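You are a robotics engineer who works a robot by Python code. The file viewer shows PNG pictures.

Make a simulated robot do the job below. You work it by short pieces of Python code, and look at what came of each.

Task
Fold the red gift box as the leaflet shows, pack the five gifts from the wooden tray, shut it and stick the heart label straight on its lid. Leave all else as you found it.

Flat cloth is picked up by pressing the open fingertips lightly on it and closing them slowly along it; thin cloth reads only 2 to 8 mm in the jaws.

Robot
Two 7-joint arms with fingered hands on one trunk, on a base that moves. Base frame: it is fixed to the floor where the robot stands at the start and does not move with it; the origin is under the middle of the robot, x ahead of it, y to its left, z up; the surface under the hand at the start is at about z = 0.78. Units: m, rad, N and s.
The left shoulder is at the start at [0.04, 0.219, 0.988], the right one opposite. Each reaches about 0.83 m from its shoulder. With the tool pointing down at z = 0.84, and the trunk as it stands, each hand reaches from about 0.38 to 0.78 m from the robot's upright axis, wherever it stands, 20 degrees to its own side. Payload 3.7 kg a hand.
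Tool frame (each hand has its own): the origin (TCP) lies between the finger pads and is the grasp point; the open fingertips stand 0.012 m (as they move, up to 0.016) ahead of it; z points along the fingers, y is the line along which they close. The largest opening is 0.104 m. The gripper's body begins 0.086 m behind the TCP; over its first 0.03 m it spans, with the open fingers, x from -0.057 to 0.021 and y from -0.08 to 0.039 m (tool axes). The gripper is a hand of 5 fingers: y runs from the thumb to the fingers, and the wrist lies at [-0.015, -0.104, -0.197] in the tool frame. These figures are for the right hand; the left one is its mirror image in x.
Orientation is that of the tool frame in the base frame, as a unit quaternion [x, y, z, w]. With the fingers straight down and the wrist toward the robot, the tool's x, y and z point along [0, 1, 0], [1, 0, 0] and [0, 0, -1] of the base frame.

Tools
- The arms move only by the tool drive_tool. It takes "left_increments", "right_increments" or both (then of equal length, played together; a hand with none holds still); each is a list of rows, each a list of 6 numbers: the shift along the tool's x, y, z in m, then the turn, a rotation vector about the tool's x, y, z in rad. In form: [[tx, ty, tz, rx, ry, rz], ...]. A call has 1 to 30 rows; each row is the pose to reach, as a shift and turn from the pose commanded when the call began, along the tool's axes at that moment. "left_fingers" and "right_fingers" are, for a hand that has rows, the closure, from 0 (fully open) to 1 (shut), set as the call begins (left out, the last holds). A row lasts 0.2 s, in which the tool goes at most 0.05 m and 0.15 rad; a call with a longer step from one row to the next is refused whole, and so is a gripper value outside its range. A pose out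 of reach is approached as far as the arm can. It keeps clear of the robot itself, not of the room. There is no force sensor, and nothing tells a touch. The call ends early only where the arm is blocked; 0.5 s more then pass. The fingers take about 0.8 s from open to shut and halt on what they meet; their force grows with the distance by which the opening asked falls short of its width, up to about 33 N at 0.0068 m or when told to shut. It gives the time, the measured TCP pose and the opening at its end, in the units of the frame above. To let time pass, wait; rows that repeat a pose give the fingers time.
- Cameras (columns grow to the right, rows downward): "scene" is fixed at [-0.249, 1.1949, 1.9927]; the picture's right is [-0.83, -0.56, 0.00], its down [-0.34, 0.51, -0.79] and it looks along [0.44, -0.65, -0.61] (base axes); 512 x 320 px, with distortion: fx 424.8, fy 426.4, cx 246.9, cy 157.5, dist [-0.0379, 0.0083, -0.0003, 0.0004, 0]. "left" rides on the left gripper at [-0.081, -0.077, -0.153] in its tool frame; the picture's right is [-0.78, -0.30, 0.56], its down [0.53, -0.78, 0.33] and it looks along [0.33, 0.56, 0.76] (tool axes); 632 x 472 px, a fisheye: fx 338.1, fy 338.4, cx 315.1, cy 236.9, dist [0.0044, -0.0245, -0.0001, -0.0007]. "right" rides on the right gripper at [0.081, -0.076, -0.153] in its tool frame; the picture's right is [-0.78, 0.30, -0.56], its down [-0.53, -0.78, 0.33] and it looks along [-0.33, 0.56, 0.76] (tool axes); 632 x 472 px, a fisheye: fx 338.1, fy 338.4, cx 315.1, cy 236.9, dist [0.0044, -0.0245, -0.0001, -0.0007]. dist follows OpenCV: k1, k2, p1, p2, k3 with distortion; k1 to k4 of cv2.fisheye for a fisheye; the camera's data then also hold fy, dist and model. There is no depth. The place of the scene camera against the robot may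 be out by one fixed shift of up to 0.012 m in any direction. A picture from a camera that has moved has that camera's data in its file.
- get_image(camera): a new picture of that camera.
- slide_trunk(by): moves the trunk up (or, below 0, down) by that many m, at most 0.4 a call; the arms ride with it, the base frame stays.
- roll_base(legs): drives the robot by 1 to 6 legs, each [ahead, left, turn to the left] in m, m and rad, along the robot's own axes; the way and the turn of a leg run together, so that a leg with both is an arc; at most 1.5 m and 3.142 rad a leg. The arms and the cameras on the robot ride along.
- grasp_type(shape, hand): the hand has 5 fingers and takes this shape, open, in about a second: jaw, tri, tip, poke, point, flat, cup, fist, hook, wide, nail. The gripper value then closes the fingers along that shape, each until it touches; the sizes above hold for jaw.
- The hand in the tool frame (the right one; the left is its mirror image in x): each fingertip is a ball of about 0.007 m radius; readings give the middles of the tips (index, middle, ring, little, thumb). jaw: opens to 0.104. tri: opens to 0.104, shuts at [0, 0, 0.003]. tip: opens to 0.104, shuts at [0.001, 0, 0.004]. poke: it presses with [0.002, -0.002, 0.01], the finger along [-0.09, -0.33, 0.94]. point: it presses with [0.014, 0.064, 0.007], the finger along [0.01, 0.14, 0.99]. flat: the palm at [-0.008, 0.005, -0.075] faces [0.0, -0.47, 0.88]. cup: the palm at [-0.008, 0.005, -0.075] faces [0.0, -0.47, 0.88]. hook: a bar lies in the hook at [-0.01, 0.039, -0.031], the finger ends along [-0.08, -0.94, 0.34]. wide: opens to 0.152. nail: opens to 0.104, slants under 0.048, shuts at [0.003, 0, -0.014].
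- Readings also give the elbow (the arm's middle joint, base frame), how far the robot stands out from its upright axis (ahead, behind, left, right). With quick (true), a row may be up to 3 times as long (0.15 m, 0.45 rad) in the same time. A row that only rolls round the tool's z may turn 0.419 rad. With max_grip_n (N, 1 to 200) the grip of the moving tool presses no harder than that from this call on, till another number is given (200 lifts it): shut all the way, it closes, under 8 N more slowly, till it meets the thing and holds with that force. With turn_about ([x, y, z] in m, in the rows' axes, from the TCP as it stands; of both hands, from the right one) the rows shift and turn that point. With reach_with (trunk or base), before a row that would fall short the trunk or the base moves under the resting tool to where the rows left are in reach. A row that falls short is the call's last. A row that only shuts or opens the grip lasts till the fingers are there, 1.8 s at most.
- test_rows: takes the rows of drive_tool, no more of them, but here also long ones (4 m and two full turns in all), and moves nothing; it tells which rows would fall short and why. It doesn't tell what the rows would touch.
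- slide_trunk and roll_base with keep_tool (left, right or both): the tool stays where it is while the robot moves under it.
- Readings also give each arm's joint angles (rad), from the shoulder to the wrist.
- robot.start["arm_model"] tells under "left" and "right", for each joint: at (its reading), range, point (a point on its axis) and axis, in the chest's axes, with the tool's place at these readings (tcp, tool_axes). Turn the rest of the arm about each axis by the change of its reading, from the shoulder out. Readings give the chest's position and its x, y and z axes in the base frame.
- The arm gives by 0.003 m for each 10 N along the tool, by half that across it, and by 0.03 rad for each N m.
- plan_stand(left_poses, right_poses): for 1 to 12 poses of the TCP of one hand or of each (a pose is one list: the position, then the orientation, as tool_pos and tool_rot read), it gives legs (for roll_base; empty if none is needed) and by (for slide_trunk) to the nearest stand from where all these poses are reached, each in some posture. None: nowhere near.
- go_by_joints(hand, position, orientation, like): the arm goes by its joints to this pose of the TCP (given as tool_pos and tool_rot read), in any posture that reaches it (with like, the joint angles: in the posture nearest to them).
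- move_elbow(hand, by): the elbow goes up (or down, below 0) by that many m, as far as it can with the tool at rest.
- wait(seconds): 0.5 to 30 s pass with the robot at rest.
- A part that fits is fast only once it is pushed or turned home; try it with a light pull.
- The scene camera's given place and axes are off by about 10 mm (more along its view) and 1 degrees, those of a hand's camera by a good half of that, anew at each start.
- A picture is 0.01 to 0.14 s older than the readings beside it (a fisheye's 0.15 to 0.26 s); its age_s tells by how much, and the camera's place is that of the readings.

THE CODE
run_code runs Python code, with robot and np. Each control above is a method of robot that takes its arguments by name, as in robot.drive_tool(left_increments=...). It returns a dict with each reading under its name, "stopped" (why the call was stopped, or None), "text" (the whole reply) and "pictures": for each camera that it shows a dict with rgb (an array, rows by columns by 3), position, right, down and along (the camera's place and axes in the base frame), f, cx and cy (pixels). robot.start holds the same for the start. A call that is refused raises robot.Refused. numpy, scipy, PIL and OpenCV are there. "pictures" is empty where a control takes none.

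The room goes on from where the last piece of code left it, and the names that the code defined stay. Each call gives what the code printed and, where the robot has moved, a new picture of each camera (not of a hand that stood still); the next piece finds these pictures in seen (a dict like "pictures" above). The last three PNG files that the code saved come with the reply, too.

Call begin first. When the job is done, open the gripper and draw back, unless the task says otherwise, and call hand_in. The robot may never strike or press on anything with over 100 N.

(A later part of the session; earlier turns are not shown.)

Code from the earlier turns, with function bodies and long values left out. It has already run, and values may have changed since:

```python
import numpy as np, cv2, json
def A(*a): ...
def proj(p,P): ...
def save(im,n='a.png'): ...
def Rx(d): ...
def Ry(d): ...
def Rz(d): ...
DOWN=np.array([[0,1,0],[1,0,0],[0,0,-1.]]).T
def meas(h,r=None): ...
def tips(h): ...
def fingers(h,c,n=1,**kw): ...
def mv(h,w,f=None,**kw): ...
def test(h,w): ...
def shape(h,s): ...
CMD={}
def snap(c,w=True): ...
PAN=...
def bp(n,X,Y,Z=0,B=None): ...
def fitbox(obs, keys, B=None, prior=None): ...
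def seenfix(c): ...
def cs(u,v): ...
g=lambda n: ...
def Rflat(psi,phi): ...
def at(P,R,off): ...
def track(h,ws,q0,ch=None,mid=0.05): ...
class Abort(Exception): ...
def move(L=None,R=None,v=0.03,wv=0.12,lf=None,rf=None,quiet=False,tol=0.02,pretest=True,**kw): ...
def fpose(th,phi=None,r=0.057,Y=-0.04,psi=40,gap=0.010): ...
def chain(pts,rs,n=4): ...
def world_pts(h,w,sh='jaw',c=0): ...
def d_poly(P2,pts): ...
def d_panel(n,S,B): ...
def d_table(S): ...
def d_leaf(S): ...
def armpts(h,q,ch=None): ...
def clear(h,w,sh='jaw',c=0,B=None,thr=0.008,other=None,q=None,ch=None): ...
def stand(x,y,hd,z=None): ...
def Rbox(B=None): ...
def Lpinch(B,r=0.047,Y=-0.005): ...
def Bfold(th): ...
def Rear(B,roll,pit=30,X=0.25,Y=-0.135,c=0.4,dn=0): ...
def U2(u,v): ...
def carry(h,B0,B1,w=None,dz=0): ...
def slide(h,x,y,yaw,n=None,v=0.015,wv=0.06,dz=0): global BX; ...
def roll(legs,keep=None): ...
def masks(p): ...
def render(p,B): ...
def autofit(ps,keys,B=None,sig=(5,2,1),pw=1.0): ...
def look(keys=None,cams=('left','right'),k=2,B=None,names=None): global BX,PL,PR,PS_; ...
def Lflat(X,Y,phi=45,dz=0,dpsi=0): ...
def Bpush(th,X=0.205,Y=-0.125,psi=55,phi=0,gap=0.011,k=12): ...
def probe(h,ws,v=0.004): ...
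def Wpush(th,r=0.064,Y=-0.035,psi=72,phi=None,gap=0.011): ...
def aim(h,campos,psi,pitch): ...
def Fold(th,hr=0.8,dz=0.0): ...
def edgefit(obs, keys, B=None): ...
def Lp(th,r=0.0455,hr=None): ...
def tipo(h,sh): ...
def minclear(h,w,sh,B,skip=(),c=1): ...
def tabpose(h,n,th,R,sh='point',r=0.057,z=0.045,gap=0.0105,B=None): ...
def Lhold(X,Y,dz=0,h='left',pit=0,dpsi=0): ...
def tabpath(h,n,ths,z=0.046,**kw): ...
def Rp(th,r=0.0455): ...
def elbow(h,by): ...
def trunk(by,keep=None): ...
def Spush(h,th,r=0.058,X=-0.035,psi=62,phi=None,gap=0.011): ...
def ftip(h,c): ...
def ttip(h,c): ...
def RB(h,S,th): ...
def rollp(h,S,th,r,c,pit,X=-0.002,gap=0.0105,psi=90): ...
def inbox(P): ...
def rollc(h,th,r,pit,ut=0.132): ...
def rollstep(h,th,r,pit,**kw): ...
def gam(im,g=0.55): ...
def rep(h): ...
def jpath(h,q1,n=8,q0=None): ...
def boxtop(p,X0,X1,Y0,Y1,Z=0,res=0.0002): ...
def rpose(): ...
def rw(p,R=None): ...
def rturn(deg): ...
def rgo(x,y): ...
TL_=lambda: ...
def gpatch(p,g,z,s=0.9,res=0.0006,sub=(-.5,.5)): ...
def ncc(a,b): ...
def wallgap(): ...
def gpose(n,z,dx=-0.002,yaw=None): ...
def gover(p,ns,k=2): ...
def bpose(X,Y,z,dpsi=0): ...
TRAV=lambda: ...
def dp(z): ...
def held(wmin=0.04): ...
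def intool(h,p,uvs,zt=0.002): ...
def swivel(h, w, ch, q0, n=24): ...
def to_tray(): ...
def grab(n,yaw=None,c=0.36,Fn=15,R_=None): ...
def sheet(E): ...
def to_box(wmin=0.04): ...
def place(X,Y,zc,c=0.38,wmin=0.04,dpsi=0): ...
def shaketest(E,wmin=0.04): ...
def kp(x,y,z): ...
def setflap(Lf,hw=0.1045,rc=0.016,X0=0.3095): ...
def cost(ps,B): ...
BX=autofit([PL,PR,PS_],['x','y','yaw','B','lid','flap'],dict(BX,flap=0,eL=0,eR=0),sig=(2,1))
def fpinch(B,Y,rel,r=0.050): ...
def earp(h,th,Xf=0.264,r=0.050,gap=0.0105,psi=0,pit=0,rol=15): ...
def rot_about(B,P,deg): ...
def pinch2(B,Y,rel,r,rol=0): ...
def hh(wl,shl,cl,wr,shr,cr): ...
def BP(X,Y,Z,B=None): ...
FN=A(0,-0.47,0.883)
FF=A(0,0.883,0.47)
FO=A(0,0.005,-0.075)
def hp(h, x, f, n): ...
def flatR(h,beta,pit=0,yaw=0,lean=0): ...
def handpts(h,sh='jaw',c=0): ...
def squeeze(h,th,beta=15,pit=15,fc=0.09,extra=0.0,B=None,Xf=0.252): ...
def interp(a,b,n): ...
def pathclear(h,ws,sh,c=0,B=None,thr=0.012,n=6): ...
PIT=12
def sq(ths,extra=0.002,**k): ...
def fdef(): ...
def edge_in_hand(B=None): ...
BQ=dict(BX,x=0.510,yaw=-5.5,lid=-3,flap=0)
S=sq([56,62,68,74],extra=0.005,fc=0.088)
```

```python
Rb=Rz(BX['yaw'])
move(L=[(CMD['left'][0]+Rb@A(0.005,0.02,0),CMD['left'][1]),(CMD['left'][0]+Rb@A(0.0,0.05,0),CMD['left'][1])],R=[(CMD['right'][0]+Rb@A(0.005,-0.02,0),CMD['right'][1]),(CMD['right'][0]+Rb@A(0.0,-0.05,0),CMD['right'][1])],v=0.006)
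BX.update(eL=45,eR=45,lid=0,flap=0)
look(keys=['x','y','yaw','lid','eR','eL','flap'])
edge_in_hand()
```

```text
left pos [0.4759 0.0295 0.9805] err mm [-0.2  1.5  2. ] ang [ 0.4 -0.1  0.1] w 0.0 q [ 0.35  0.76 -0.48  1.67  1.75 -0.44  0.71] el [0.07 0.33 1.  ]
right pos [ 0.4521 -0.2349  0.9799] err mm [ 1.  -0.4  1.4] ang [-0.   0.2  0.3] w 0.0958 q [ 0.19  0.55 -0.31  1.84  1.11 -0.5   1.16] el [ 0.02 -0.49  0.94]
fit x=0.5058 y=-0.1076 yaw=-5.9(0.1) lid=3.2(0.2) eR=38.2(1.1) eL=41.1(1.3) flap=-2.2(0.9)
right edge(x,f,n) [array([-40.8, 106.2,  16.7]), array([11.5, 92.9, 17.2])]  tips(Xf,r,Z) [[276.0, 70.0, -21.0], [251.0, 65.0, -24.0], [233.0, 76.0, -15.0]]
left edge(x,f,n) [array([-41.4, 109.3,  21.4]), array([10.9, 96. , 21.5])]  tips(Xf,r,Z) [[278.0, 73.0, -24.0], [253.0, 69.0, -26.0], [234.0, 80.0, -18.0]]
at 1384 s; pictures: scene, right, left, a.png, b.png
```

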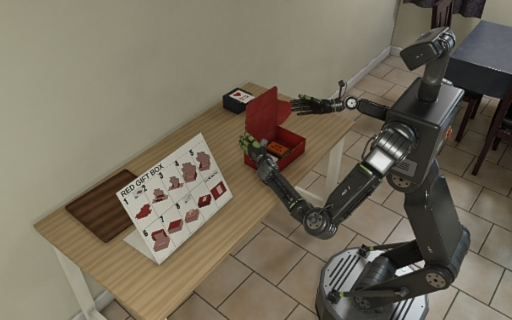

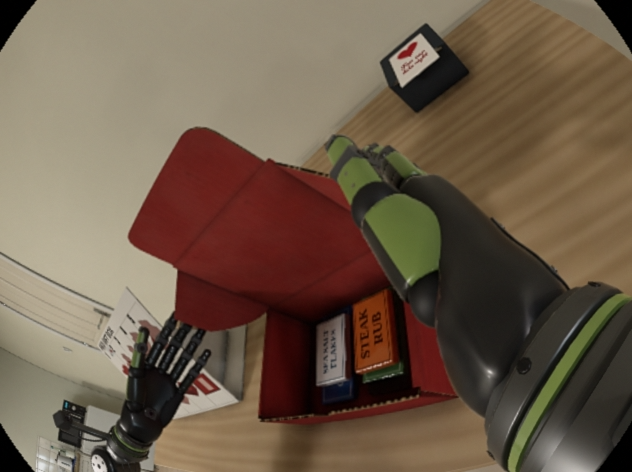

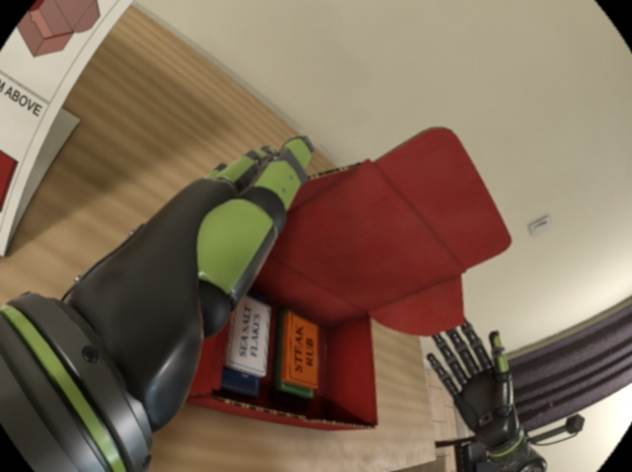

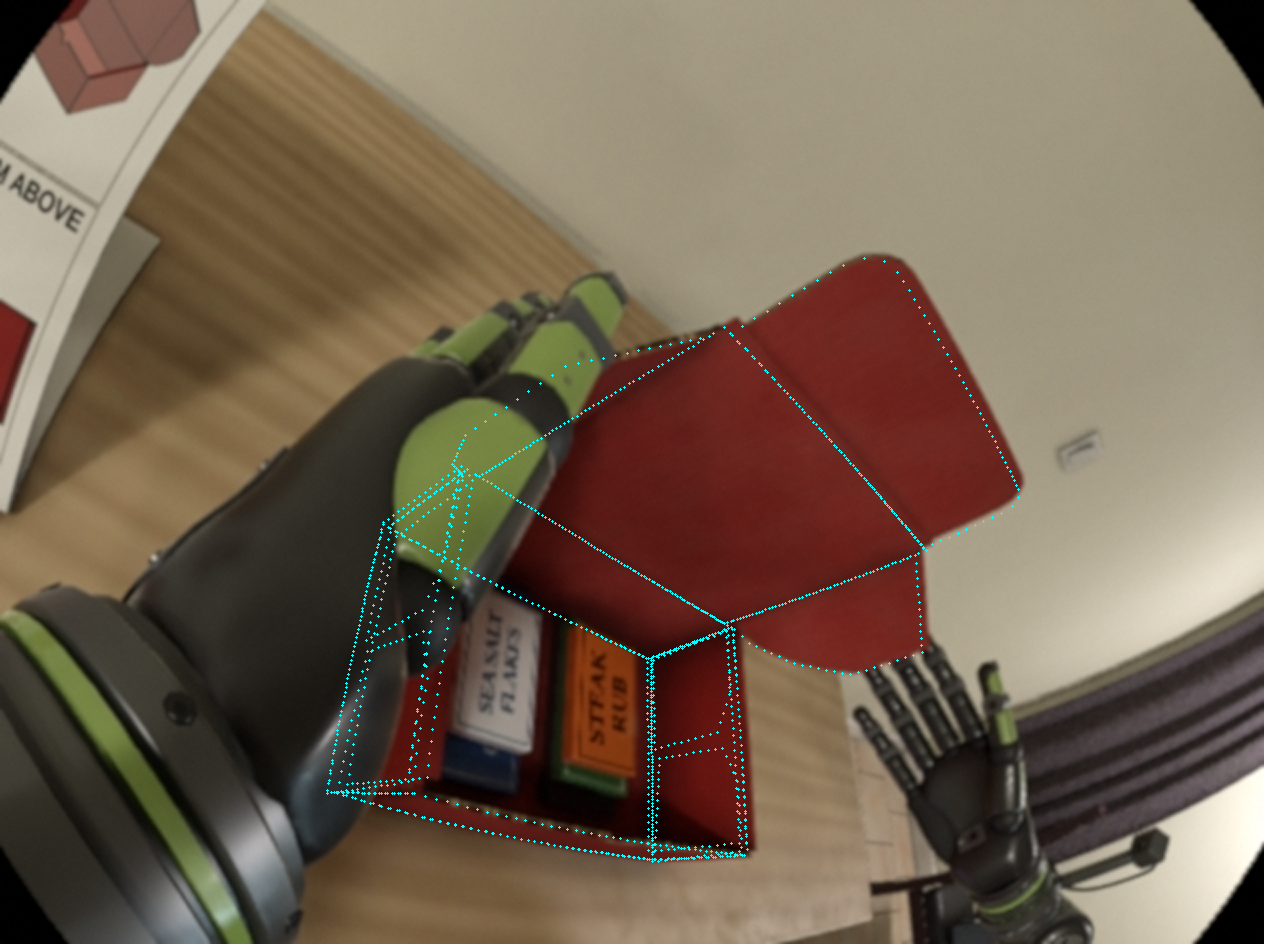

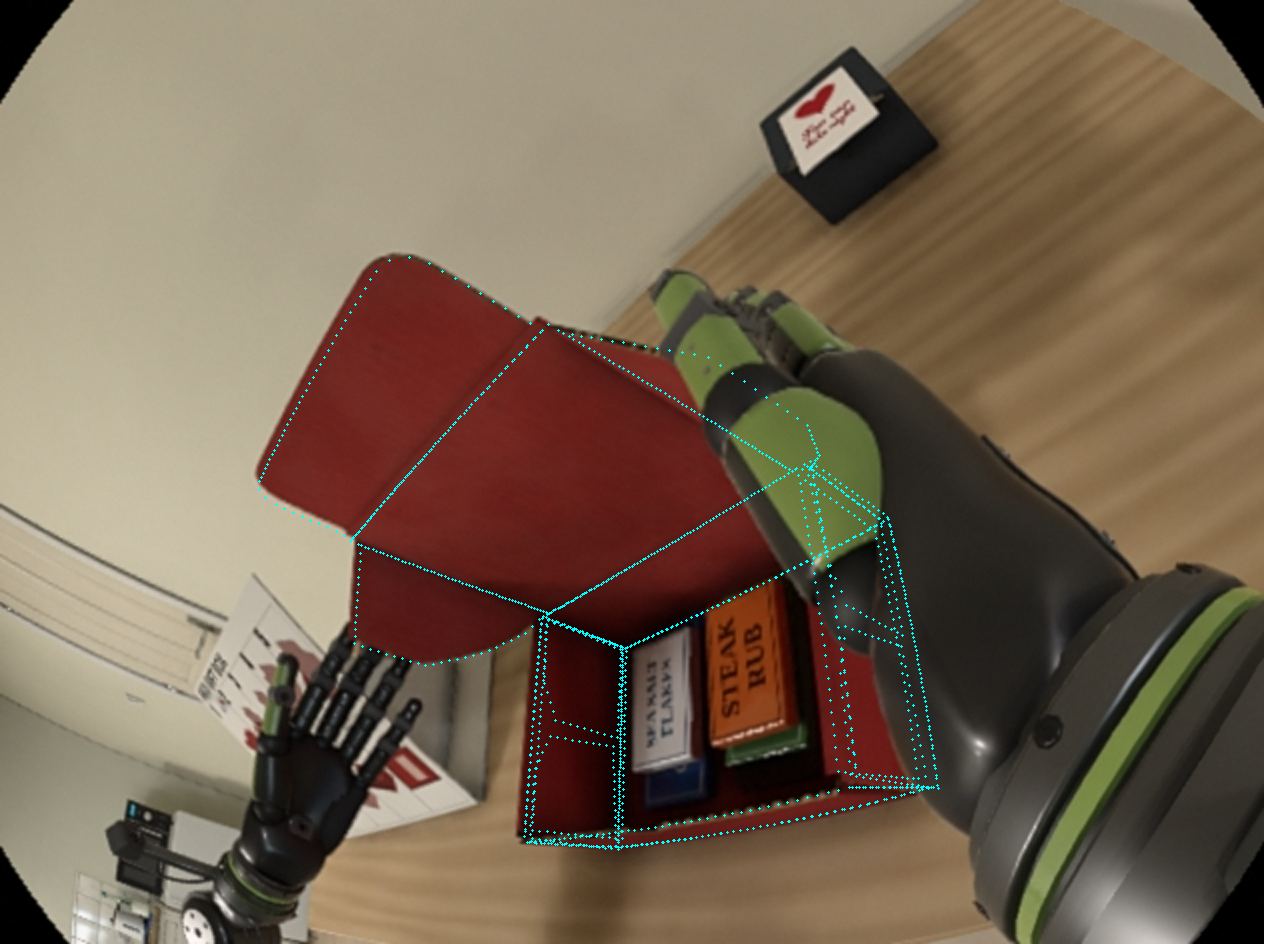

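```python
def eartip(h,th,B,r=0.046,Xf=0.25,beta=20,pit=12,gap=0.0095):
    n='eL' if h=='left' else 'eR'; sg=1 if h=='left' else -1
    P=bp(n,Xf,sg*(0.1095+r),-gap,dict(B,**{n:th}))
    return at(P,flatR(h,beta,pit,B['yaw']),hp(h,-0.0105,0.115,0.002))
BQ=dict(BX,x=0.507,yaw=-5.6,lid=0,flap=0)
ths=list(range(35,111,5))
S={h:[eartip(h,th,BQ) for th in ths] for h in ('left','right')}
print(np.round(S['left'][0][0]-CMD['left'][0],3),[clear('left',S['left'][i],'flat',0,B=dict(BQ,eL=max(40,ths[i])),thr=0.005) for i in (0,3,6,9,12,15)])
move(L=S['left'],R=S['right'],v=0.004)
fdef()
BX.update(eL=100,eR=100,lid=1,flap=0)
look(keys=['x','y','yaw','lid','eR','eL','flap'])
edge_in_hand()
```

```text
[ 0.007 -0.015  0.   ] ['i-eL:-7 m-eL:-4 r-eL:-6', 'i-eL:-5 m-eL:-5 r-eL:-7', 'i-eL:-1 m-eL:0 r-eL:-1', 'i-eL:1 m-eL:0 r-eL:3', 'i-eL:3 m-eL:0', 'i-eL:4 m-eL:0']
left pos [ 0.4517 -0.032   0.979 ] err mm [ 0.9  2.1 -0.1] ang [-0.1  0.2  0.5] w 0.0 q [ 0.4   0.74 -0.62  1.74  1.62 -0.38  0.84] el [0.09 0.32 1.  ]
right pos [ 0.4383 -0.1711  0.9787] err mm [ 0.6 -2.4 -0.4] ang [-0.3  0.1 -0.3] w 0.0 q [ 0.22  0.44 -0.39  1.87  0.96 -0.55  1.22] el [ 0.03 -0.45  0.93]
right n mm [2.3 3.  0.9 1.5 0.3] f [105. 116. 107.  81.  59.]
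left n mm [2.6 2.2 1.8 5.  0.5] f [104. 116. 106.  79.  58.]
fit x=0.5017 y=-0.1073 yaw=-3.9(0.1) lid=5.0(0.2) eR=108.3(1.1) eL=116.1(1.2) flap=-5.8(0.8)
right edge(x,f,n) [array([-44.9, 100.4,  25.9]), array([ 7. , 85.6, 27. ])]  tips(Xf,r,Z) [[279.0, 38.0, -10.0], [253.0, 33.0, -9.0], [235.0, 46.0, -17.0]]
left edge(x,f,n) [array([-44.4, 101.9,  34.8]), array([ 7.5, 87.3, 36.1])]  tips(Xf,r,Z) [[278.0, 32.0, -12.0], [253.0, 29.0, -7.0], [236.0, 39.0, -19.0]]
at 1393 s; pictures: scene, right, left, a.png, b.png
```

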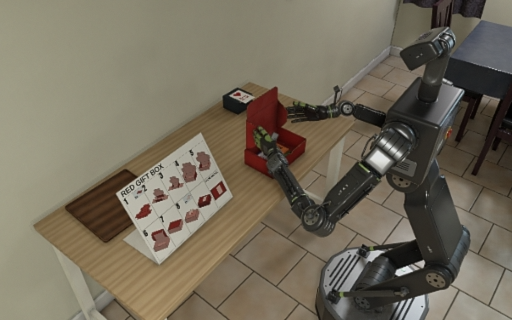

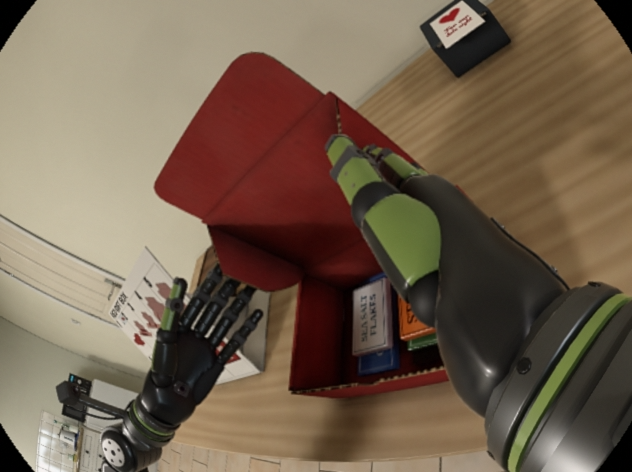

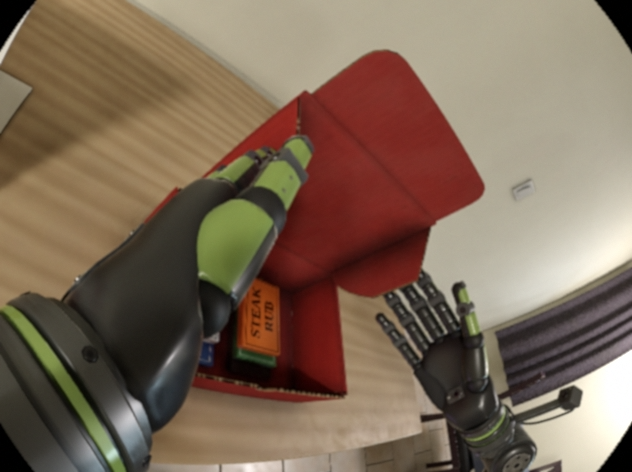

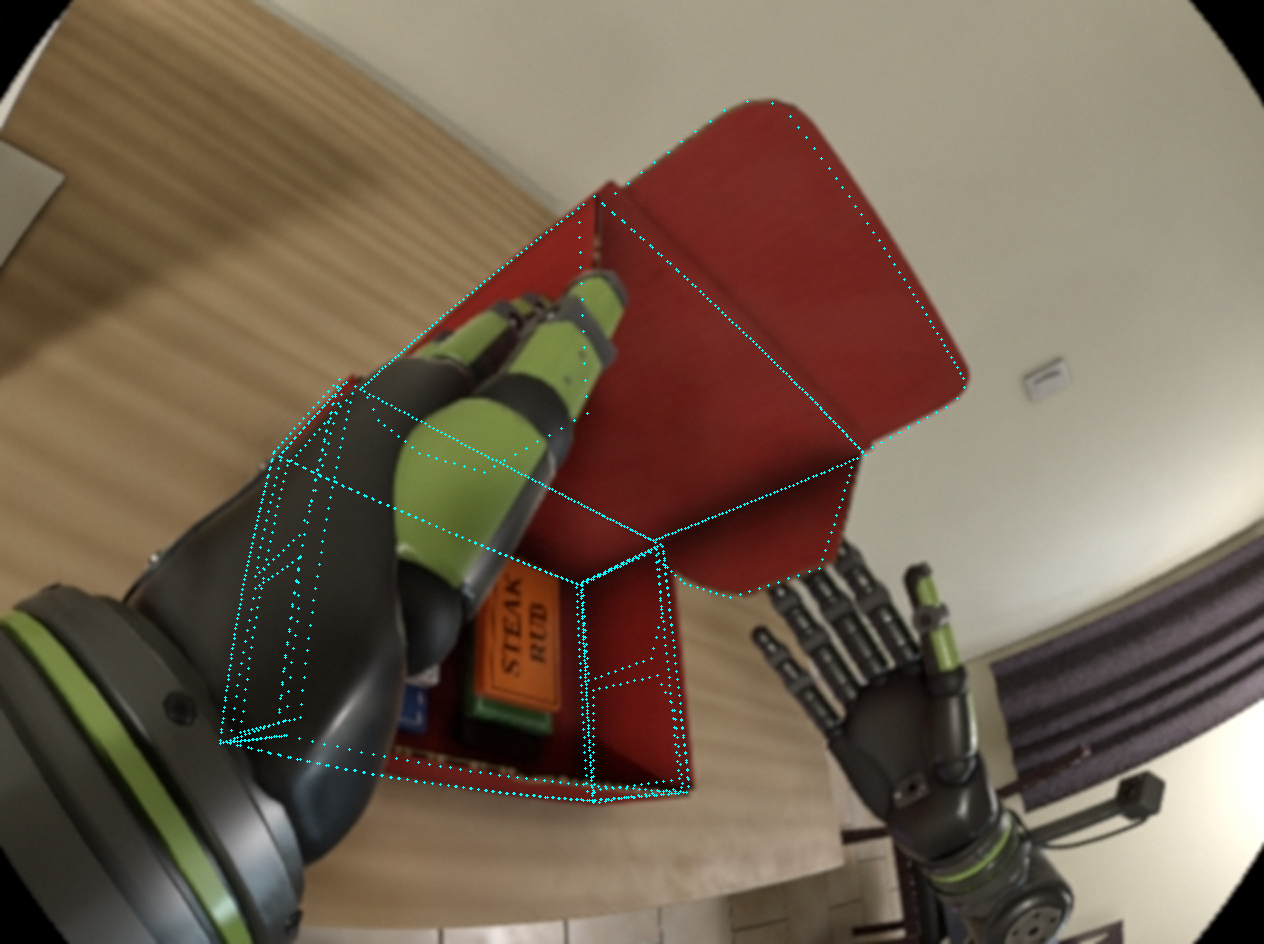

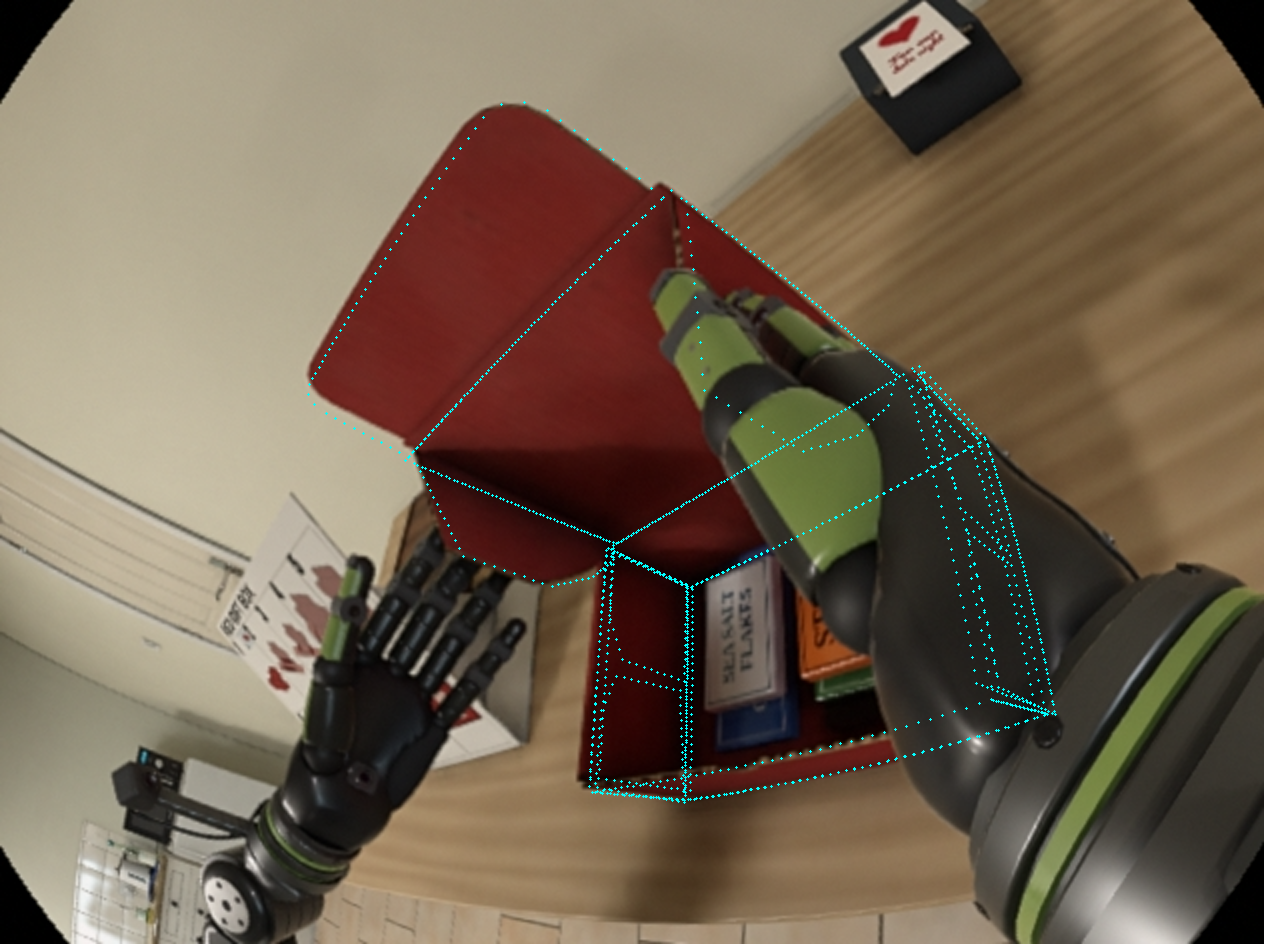

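```python
Rb=Rz(-4.5)
move(L=[(CMD['left'][0]+Rb@A(0.002,0.03,0),CMD['left'][1]),(CMD['left'][0]+Rb@A(-0.01,0.06,0.01),CMD['left'][1])],R=[(CMD['right'][0]+Rb@A(0.002,-0.03,0),CMD['right'][1]),(CMD['right'][0]+Rb@A(-0.01,-0.06,0.01),CMD['right'][1])],v=0.006)
BX.update(eL=78,eR=75,lid=3,flap=0)
look(keys=['x','y','yaw','lid','eR','eL','flap'])
edge_in_hand()
```

```text
left pos [0.4457 0.0277 0.9912] err mm [0.1 1.2 2.1] ang [-0.1 -0.   0. ] w 0.0 q [ 0.3   0.81 -0.44  1.73  1.86 -0.52  0.63] el [0.06 0.34 1.  ]
right pos [ 0.4226 -0.2287  0.99  ] err mm [-0.4 -1.   0.9] ang [0. 0. 0.] w 0.0 q [ 0.17  0.63 -0.34  1.91  1.23 -0.5   1.11] el [ 0.01 -0.51  0.96]
fit x=0.5033 y=-0.1057 yaw=-5.2(0.2) lid=3.1(0.2) eR=55.0(1.2) eL=52.3(1.2) flap=-4.7(1.0)
right edge(x,f,n) [array([-48.5, 122.4,  18.1]), array([  3.9, 109.4,  18.8])]  tips(Xf,r,Z) [[288.0, 75.0, -17.0], [263.0, 70.0, -14.0], [244.0, 84.0, -16.0]]
left edge(x,f,n) [array([-49.6, 121.7,  11.2]), array([  2.9, 108.8,  12. ])]  tips(Xf,r,Z) [[289.0, 73.0, -10.0], [264.0, 68.0, -8.0], [246.0, 82.0, -8.0]]
at 1396 s; pictures: scene, right, left, a.png, b.png
```

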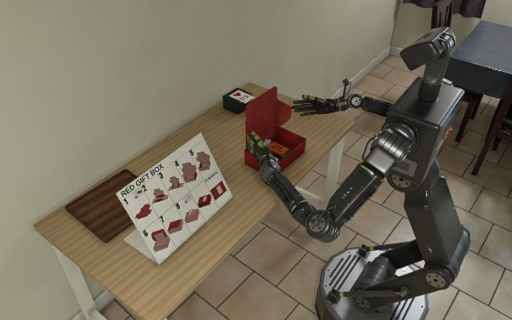

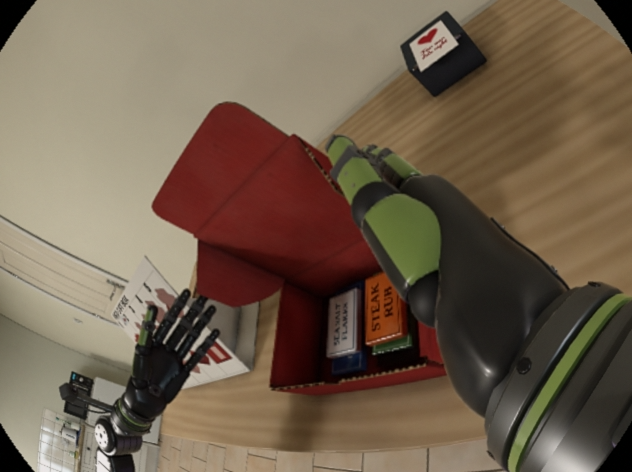

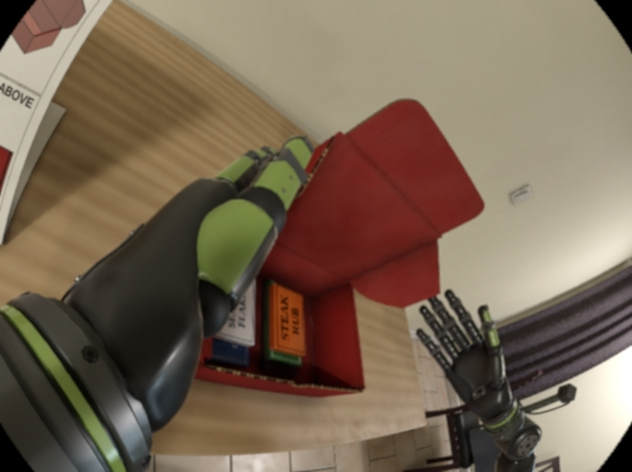

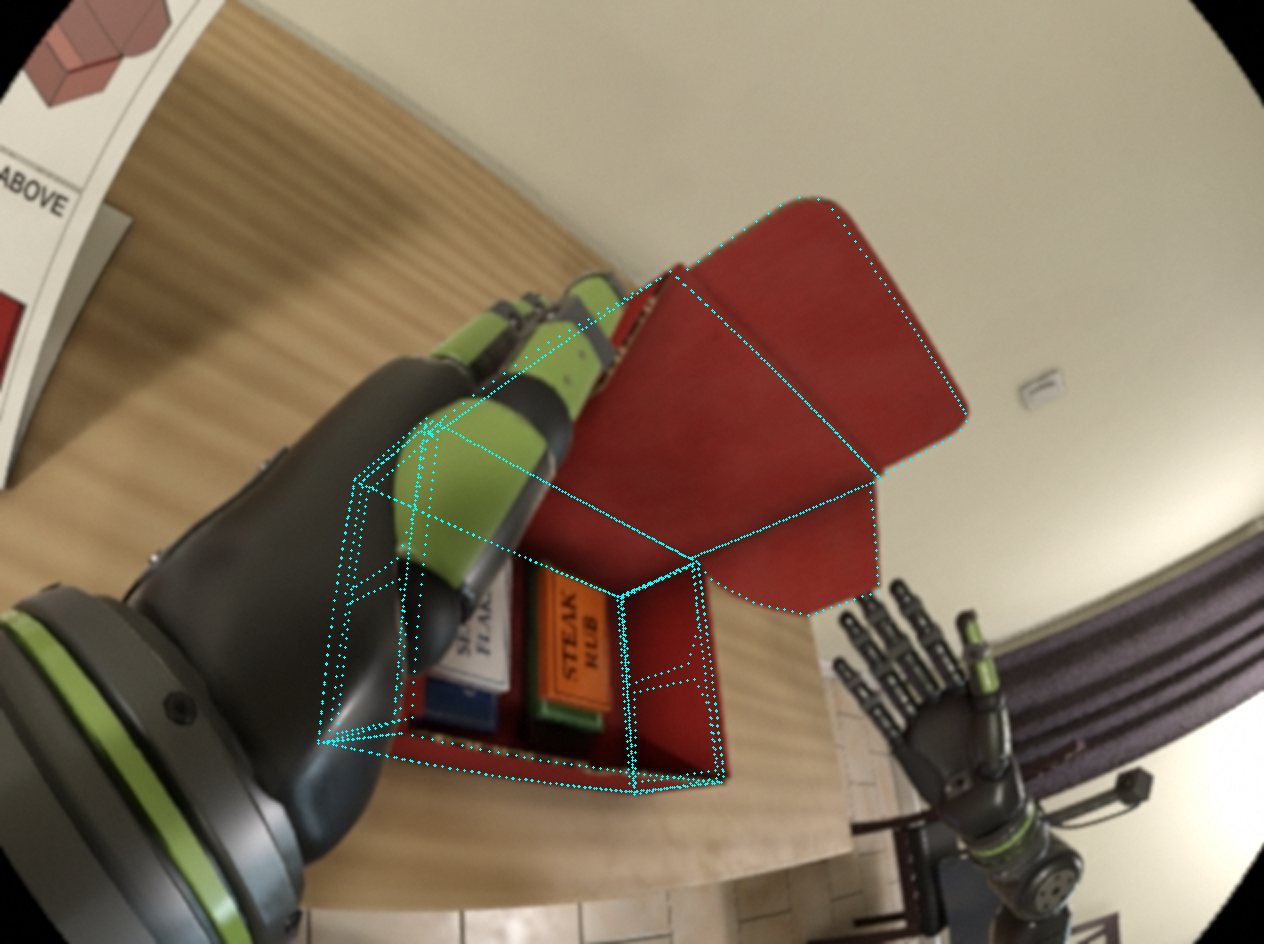

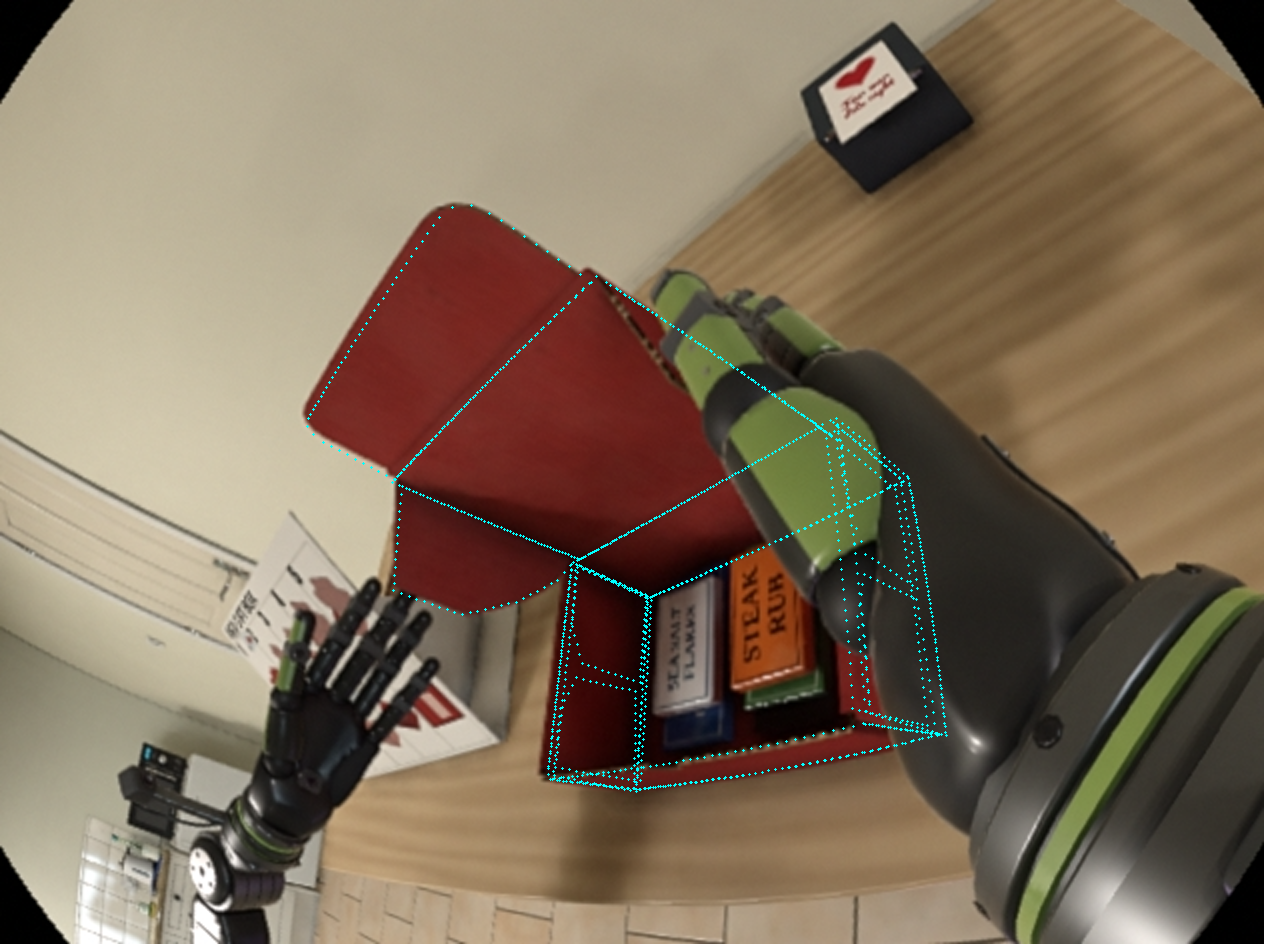

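```python
import cv2
from PIL import Image
def ovl(p,segs,box,k=4,g=0.75):
    x0,y0,x1,y1=box
    im=cv2.resize(np.ascontiguousarray(p['rgb'][y0:y1,x0:x1]),None,fx=k,fy=k,interpolation=cv2.INTER_CUBIC)
    im=(255*(im/255.0)**g).astype(np.uint8)
    for P,col in segs:
        for Q in P:
            u=np.ravel(proj(p,Q))[:2]
            cv2.circle(im,(int(round((u[0]+0.5-x0)*k-0.5)),int(round((u[1]+0.5-y0)*k-0.5))),1,col,-1)
    return im
def outline(n,B,m=12,Z=0):
    V=PAN[n][3]; o=[]
    for a,b in zip(V,V[1:]+V[:1]):
        L=np.hypot(b[0]-a[0],b[1]-a[1]); mm=max(2,int(L/0.004))
        o+=[bp(n,a[0]+(b[0]-a[0])*t,a[1]+(b[1]-a[1])*t,Z,B) for t in np.linspace(0,1,mm,endpoint=False)]
    return o
pl=snap('left');pr=snap('right')
cols=[(0,255,255),(255,255,0),(0,255,0)]
a=ovl(pl,[(outline(n,dict(BX,eL=t,eR=t)),c) for t,c in zip((65,75,85),cols) for n in('eL','eR')],(270,100,480,320))
b=ovl(pr,[(outline(n,dict(BX,eL=t,eR=t)),c) for t,c in zip((65,75,85),cols) for n in('eL','eR')],(160,100,370,320))
save(np.hstack([a,b]),'a.png')
```

```text
at 1397 s; pictures: scene, a.png
```

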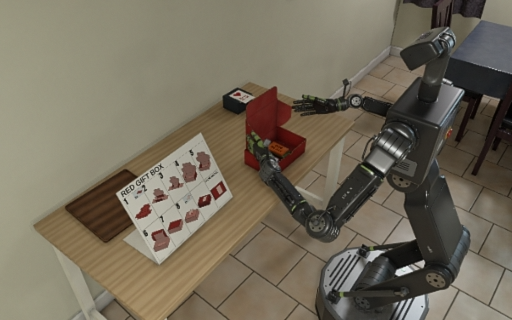

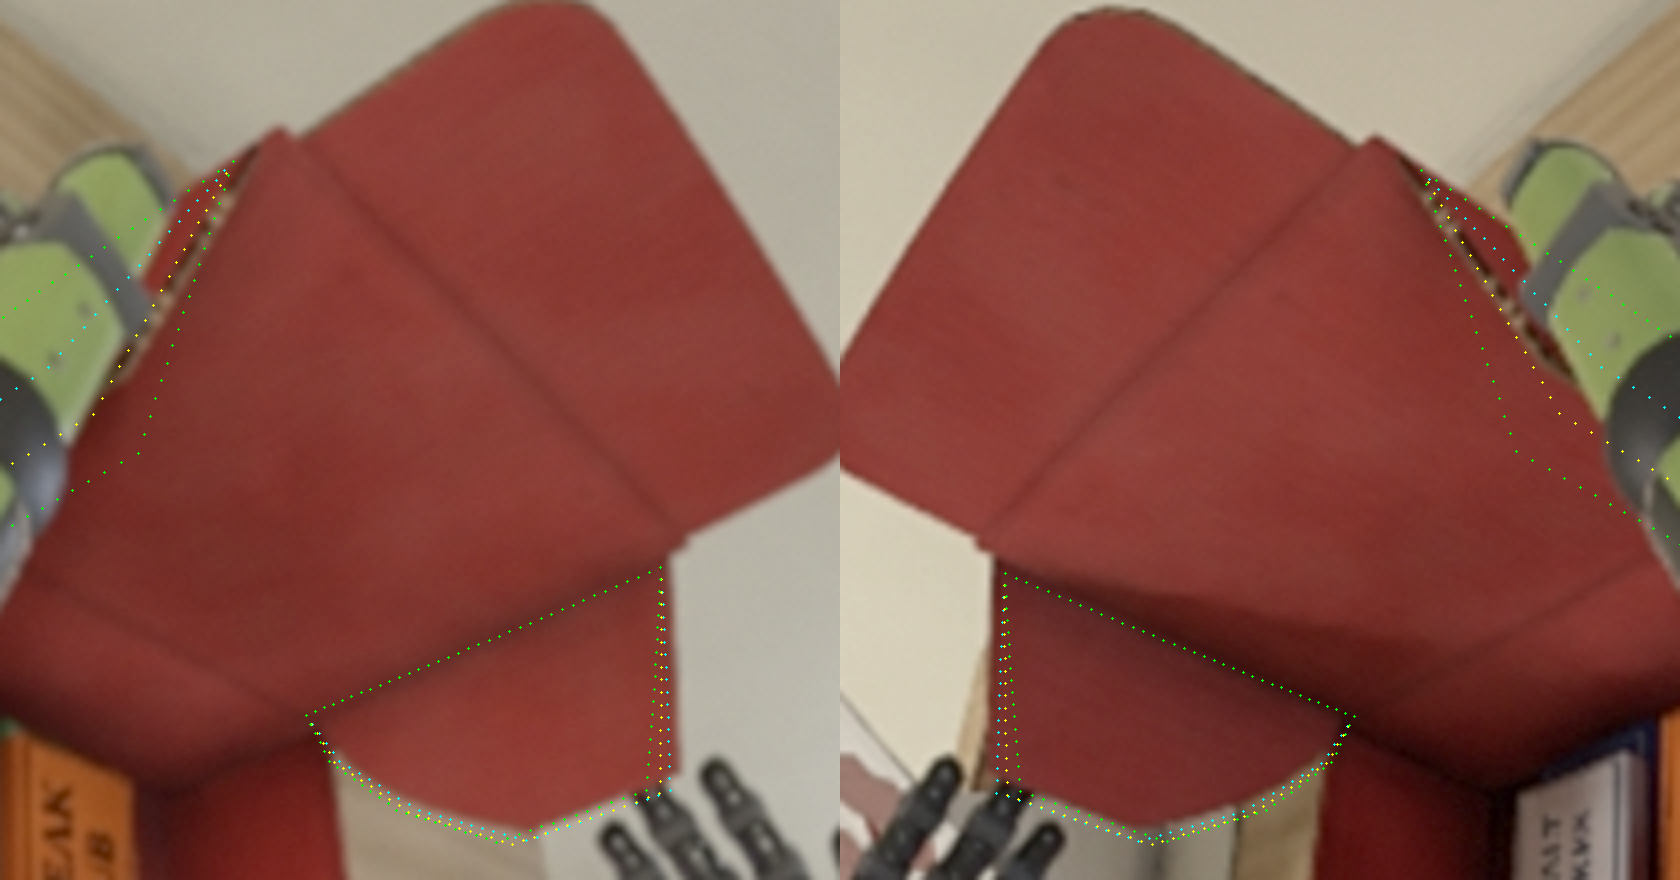

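```python
BX.update(eL=74,eR=74,lid=2,flap=0)
def fl(fa,lid,rel,Y=-0.012,r=0.052,yaw=0):
    B=dict(BQ,flap=fa,lid=lid)
    a=B['B']+B['lid']+B['flap']-90
    return at(bp('flap',0.3095+r,Y,-0.001,B),Rz(B['yaw'])@Ry(-(a+rel))@Rx(yaw)@DOWN,(0,0,0.004)),B
BQ=dict(BX)
plan=[(0,2,10),(8,3,10),(20,1,8),(35,-2,4),(50,-5,0),(65,-7,-4),(80,-8,-8),(92,-8,-12),(102,-8,-15)]
ws=[]
for a in plan:
    w,B=fl(*a); ws.append(w); print(a,np.round(w[0],3),clear('right',w,'tri',0.97,B=B,thr=0.008),round(hh(CMD['left'],'flat',0,w,'tri',0.97),3))
p,R=CMD['right']
wa=(p+A(-0.03,-0.04,0.06),R); wb=(A(0.47,-0.24,1.14),Rz(-5)@Ry(-20)@Rx(20)@DOWN); wc=(ws[0][0]+A(0,0,0.05),ws[0][1])
print(pathclear('right',[wa,wb,wc],'tri',0.65))
print(test('right',[wa,wb,wc]+ws))
```

```text
(0, 2, 10) [ 0.578 -0.125  1.066] i-flap:0 m-flap:0 t-flap:-1 0.181
(8, 3, 10) [ 0.567 -0.124  1.065] i-flap:0 m-flap:0 t-flap:-1 0.173
(20, 1, 8) [ 0.563 -0.123  1.063] i-flap:0 m-flap:0 t-flap:-1 0.16
(35, -2, 4) [ 0.561 -0.123  1.058] i-flap:-1 m-flap:-1 t-flap:-1 0.143
(50, -5, 0) [ 0.56  -0.123  1.05 ] i-flap:-1 m-flap:-1 t-flap:-1 0.126
(65, -7, -4) [ 0.557 -0.123  1.04 ] i-flap:-1 m-flap:-1 t-flap:-1 0.111
(80, -8, -8) [ 0.553 -0.122  1.028] i-flap:-1 m-flap:-1 t-flap:-1 0.102
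(92, -8, -12) [ 0.551 -0.122  1.017] i-flap:-2 m-flap:-2 t-flap:-1 0.104
(102, -8, -15) [ 0.55  -0.122  1.007] i-flap:-2 m-flap:-2 t-flap:-2 0.112
[]
every row is in reach
right fingertips at the last pose, as now bent (base frame): [[0.547, -0.111, 1.106], [0.556, -0.135, 1.111], [0.544, -0.155, 1.108], [0.526, -0.176, 1.089], [0.519, -0.081, 1.072]]
at 1397 s; pictures: scene
```

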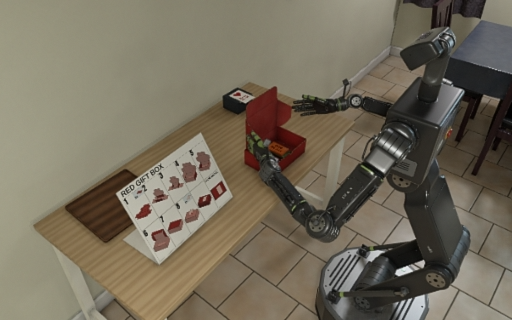

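```python
mv('right',[wa],v=0.03)
shape('right','tri')
mv('right',[wb,wc],f=0.6,v=0.03)
look(keys=['x','y','yaw','lid','flap'])
```

```text
right pos [ 0.3931 -0.2687  1.0486] err mm [ 0.1 -1.  -0.5] ang [-0.1  0.1  0. ] w 0.0 q [ 0.1   0.79 -0.18  2.08  1.29 -0.57  1.24] el [-0.01 -0.55  0.99]
right pos [ 0.5772 -0.1257  1.1165] err mm [-1.3 -1.2  0.6] ang [0.1 0.  0.1] w 0.0393 q [ 1.42  0.07 -1.02  1.21  0.5  -1.52  0.92] el [ 0.27 -0.34  1.18]
fit x=0.5057 y=-0.1069 yaw=-5.2(0.1) lid=1.9(0.1) flap=-3.5(0.4)
at 1404 s; pictures: scene, right, a.png, b.png
```

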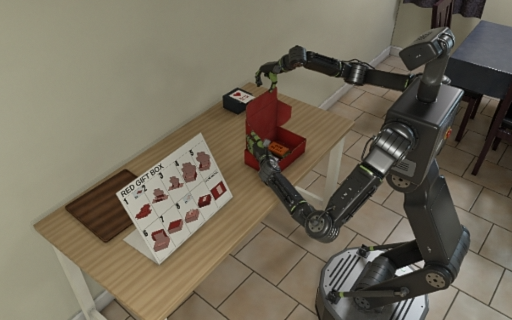

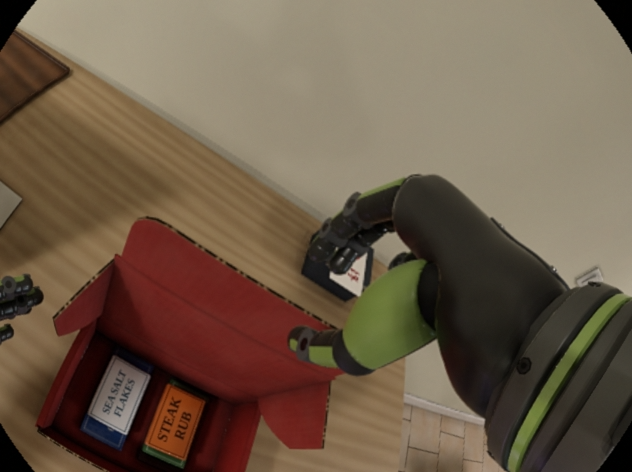

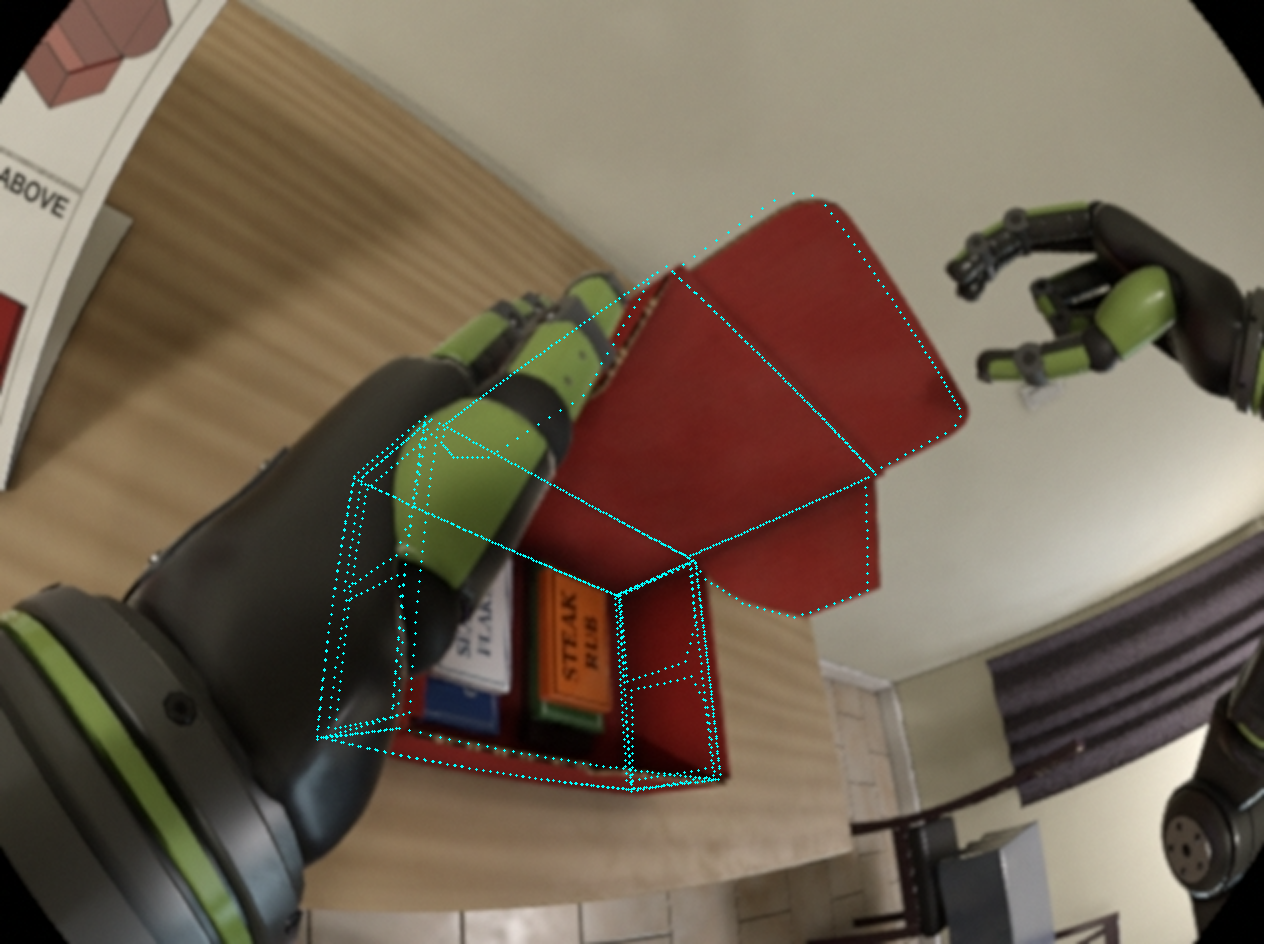

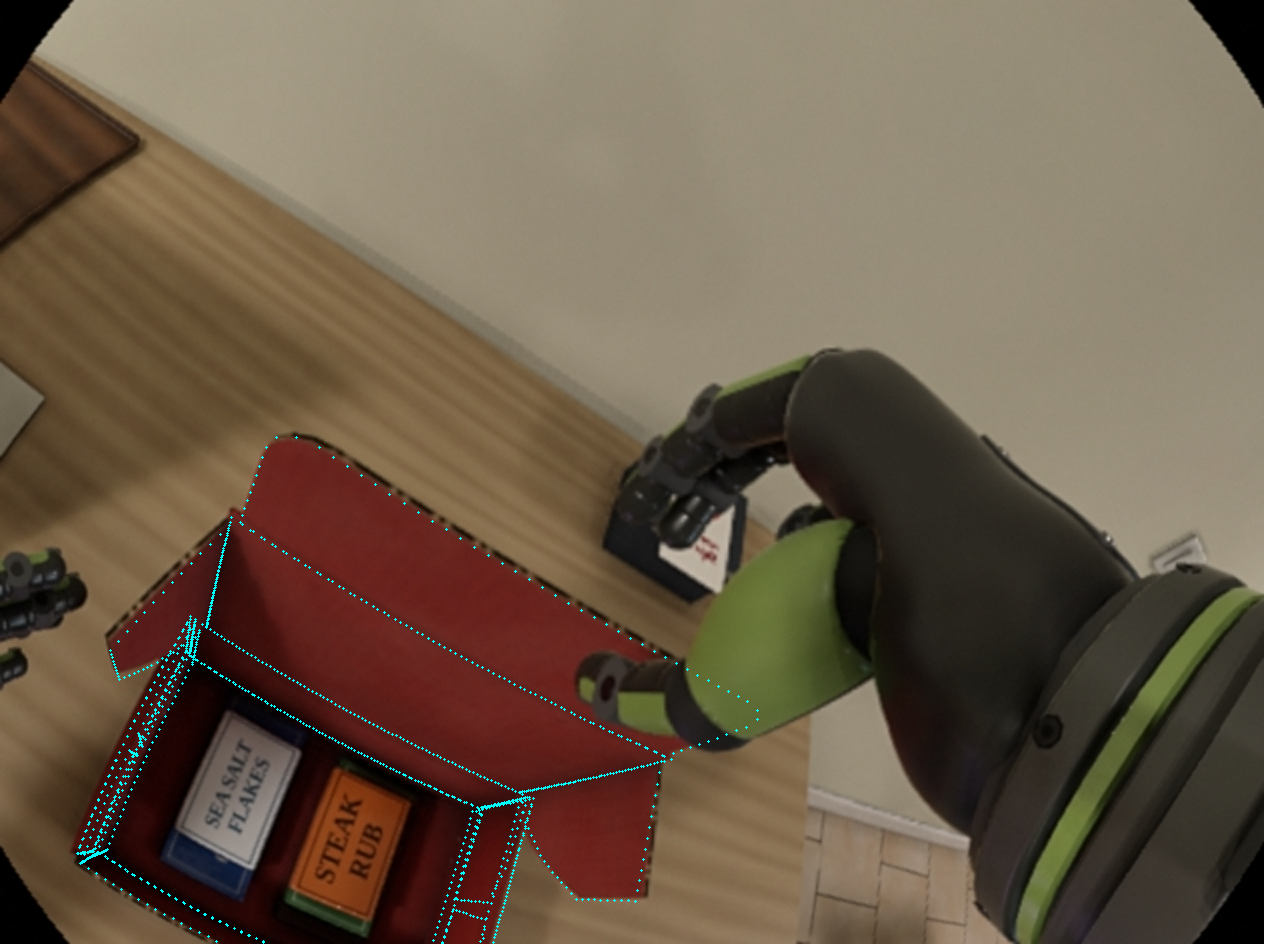

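```python
BQ=dict(BX,x=0.505)
w,B=fl(-2,1.5,10)
mv('right',[w],v=0.012)
fingers('right',1.0,n=3,max_grip_n=28)
robot.wait(seconds=0.5)
t0=tips('right'); print(t0[[0,1,4]])
plan=[(3,4,10),(8,6,11),(15,5,11),(25,3,9),(35,1,6),(45,0,3)]
mv('right',[fl(*a)[0] for a in plan],v=0.003,wv=0.05)
print(tips('right')[[0,1,4]])
BX.update(flap=35,lid=2)
look(keys=['x','y','yaw','lid','flap'])
```

```text
right pos [ 0.5835 -0.1256  1.0666] err mm [-0.4  0.5  0.7] ang [-0.4  0.3  0.3] w 0.0393 q [ 1.34  0.06 -1.03  1.16  0.48 -1.46  0.91] el [ 0.26 -0.34  1.15]
right pos [ 0.5845 -0.1277  1.0662] err mm [ 0.6 -1.6  0.3] ang [-0.2  0.3 -0. ] w 0.0001 q [ 1.34  0.07 -1.03  1.16  0.48 -1.46  0.91] el [ 0.26 -0.34  1.15]
[[ 0.5904 -0.118   1.0609]
 [ 0.5887 -0.1388  1.0641]
 [ 0.5775 -0.1274  1.061 ]]
right pos [ 0.5452 -0.1247  1.0561] err mm [-2.8 -1.9  5.3] ang [ 0.5  0.2 -0.2] w 0.0001 q [ 1.11  0.26 -1.32  1.67 -0.3  -1.4   1.4 ] el [ 0.23 -0.4   1.08]
[[ 0.5519 -0.1165  1.0559]
 [ 0.5501 -0.1311  1.0578]
 [ 0.5429 -0.1247  1.0477]]
fit x=0.5120 y=-0.1125 yaw=-2.4(0.1) lid=6.3(0.2) flap=27.0(0.4)
at 1414 s; pictures: scene, right, a.png, b.png
```

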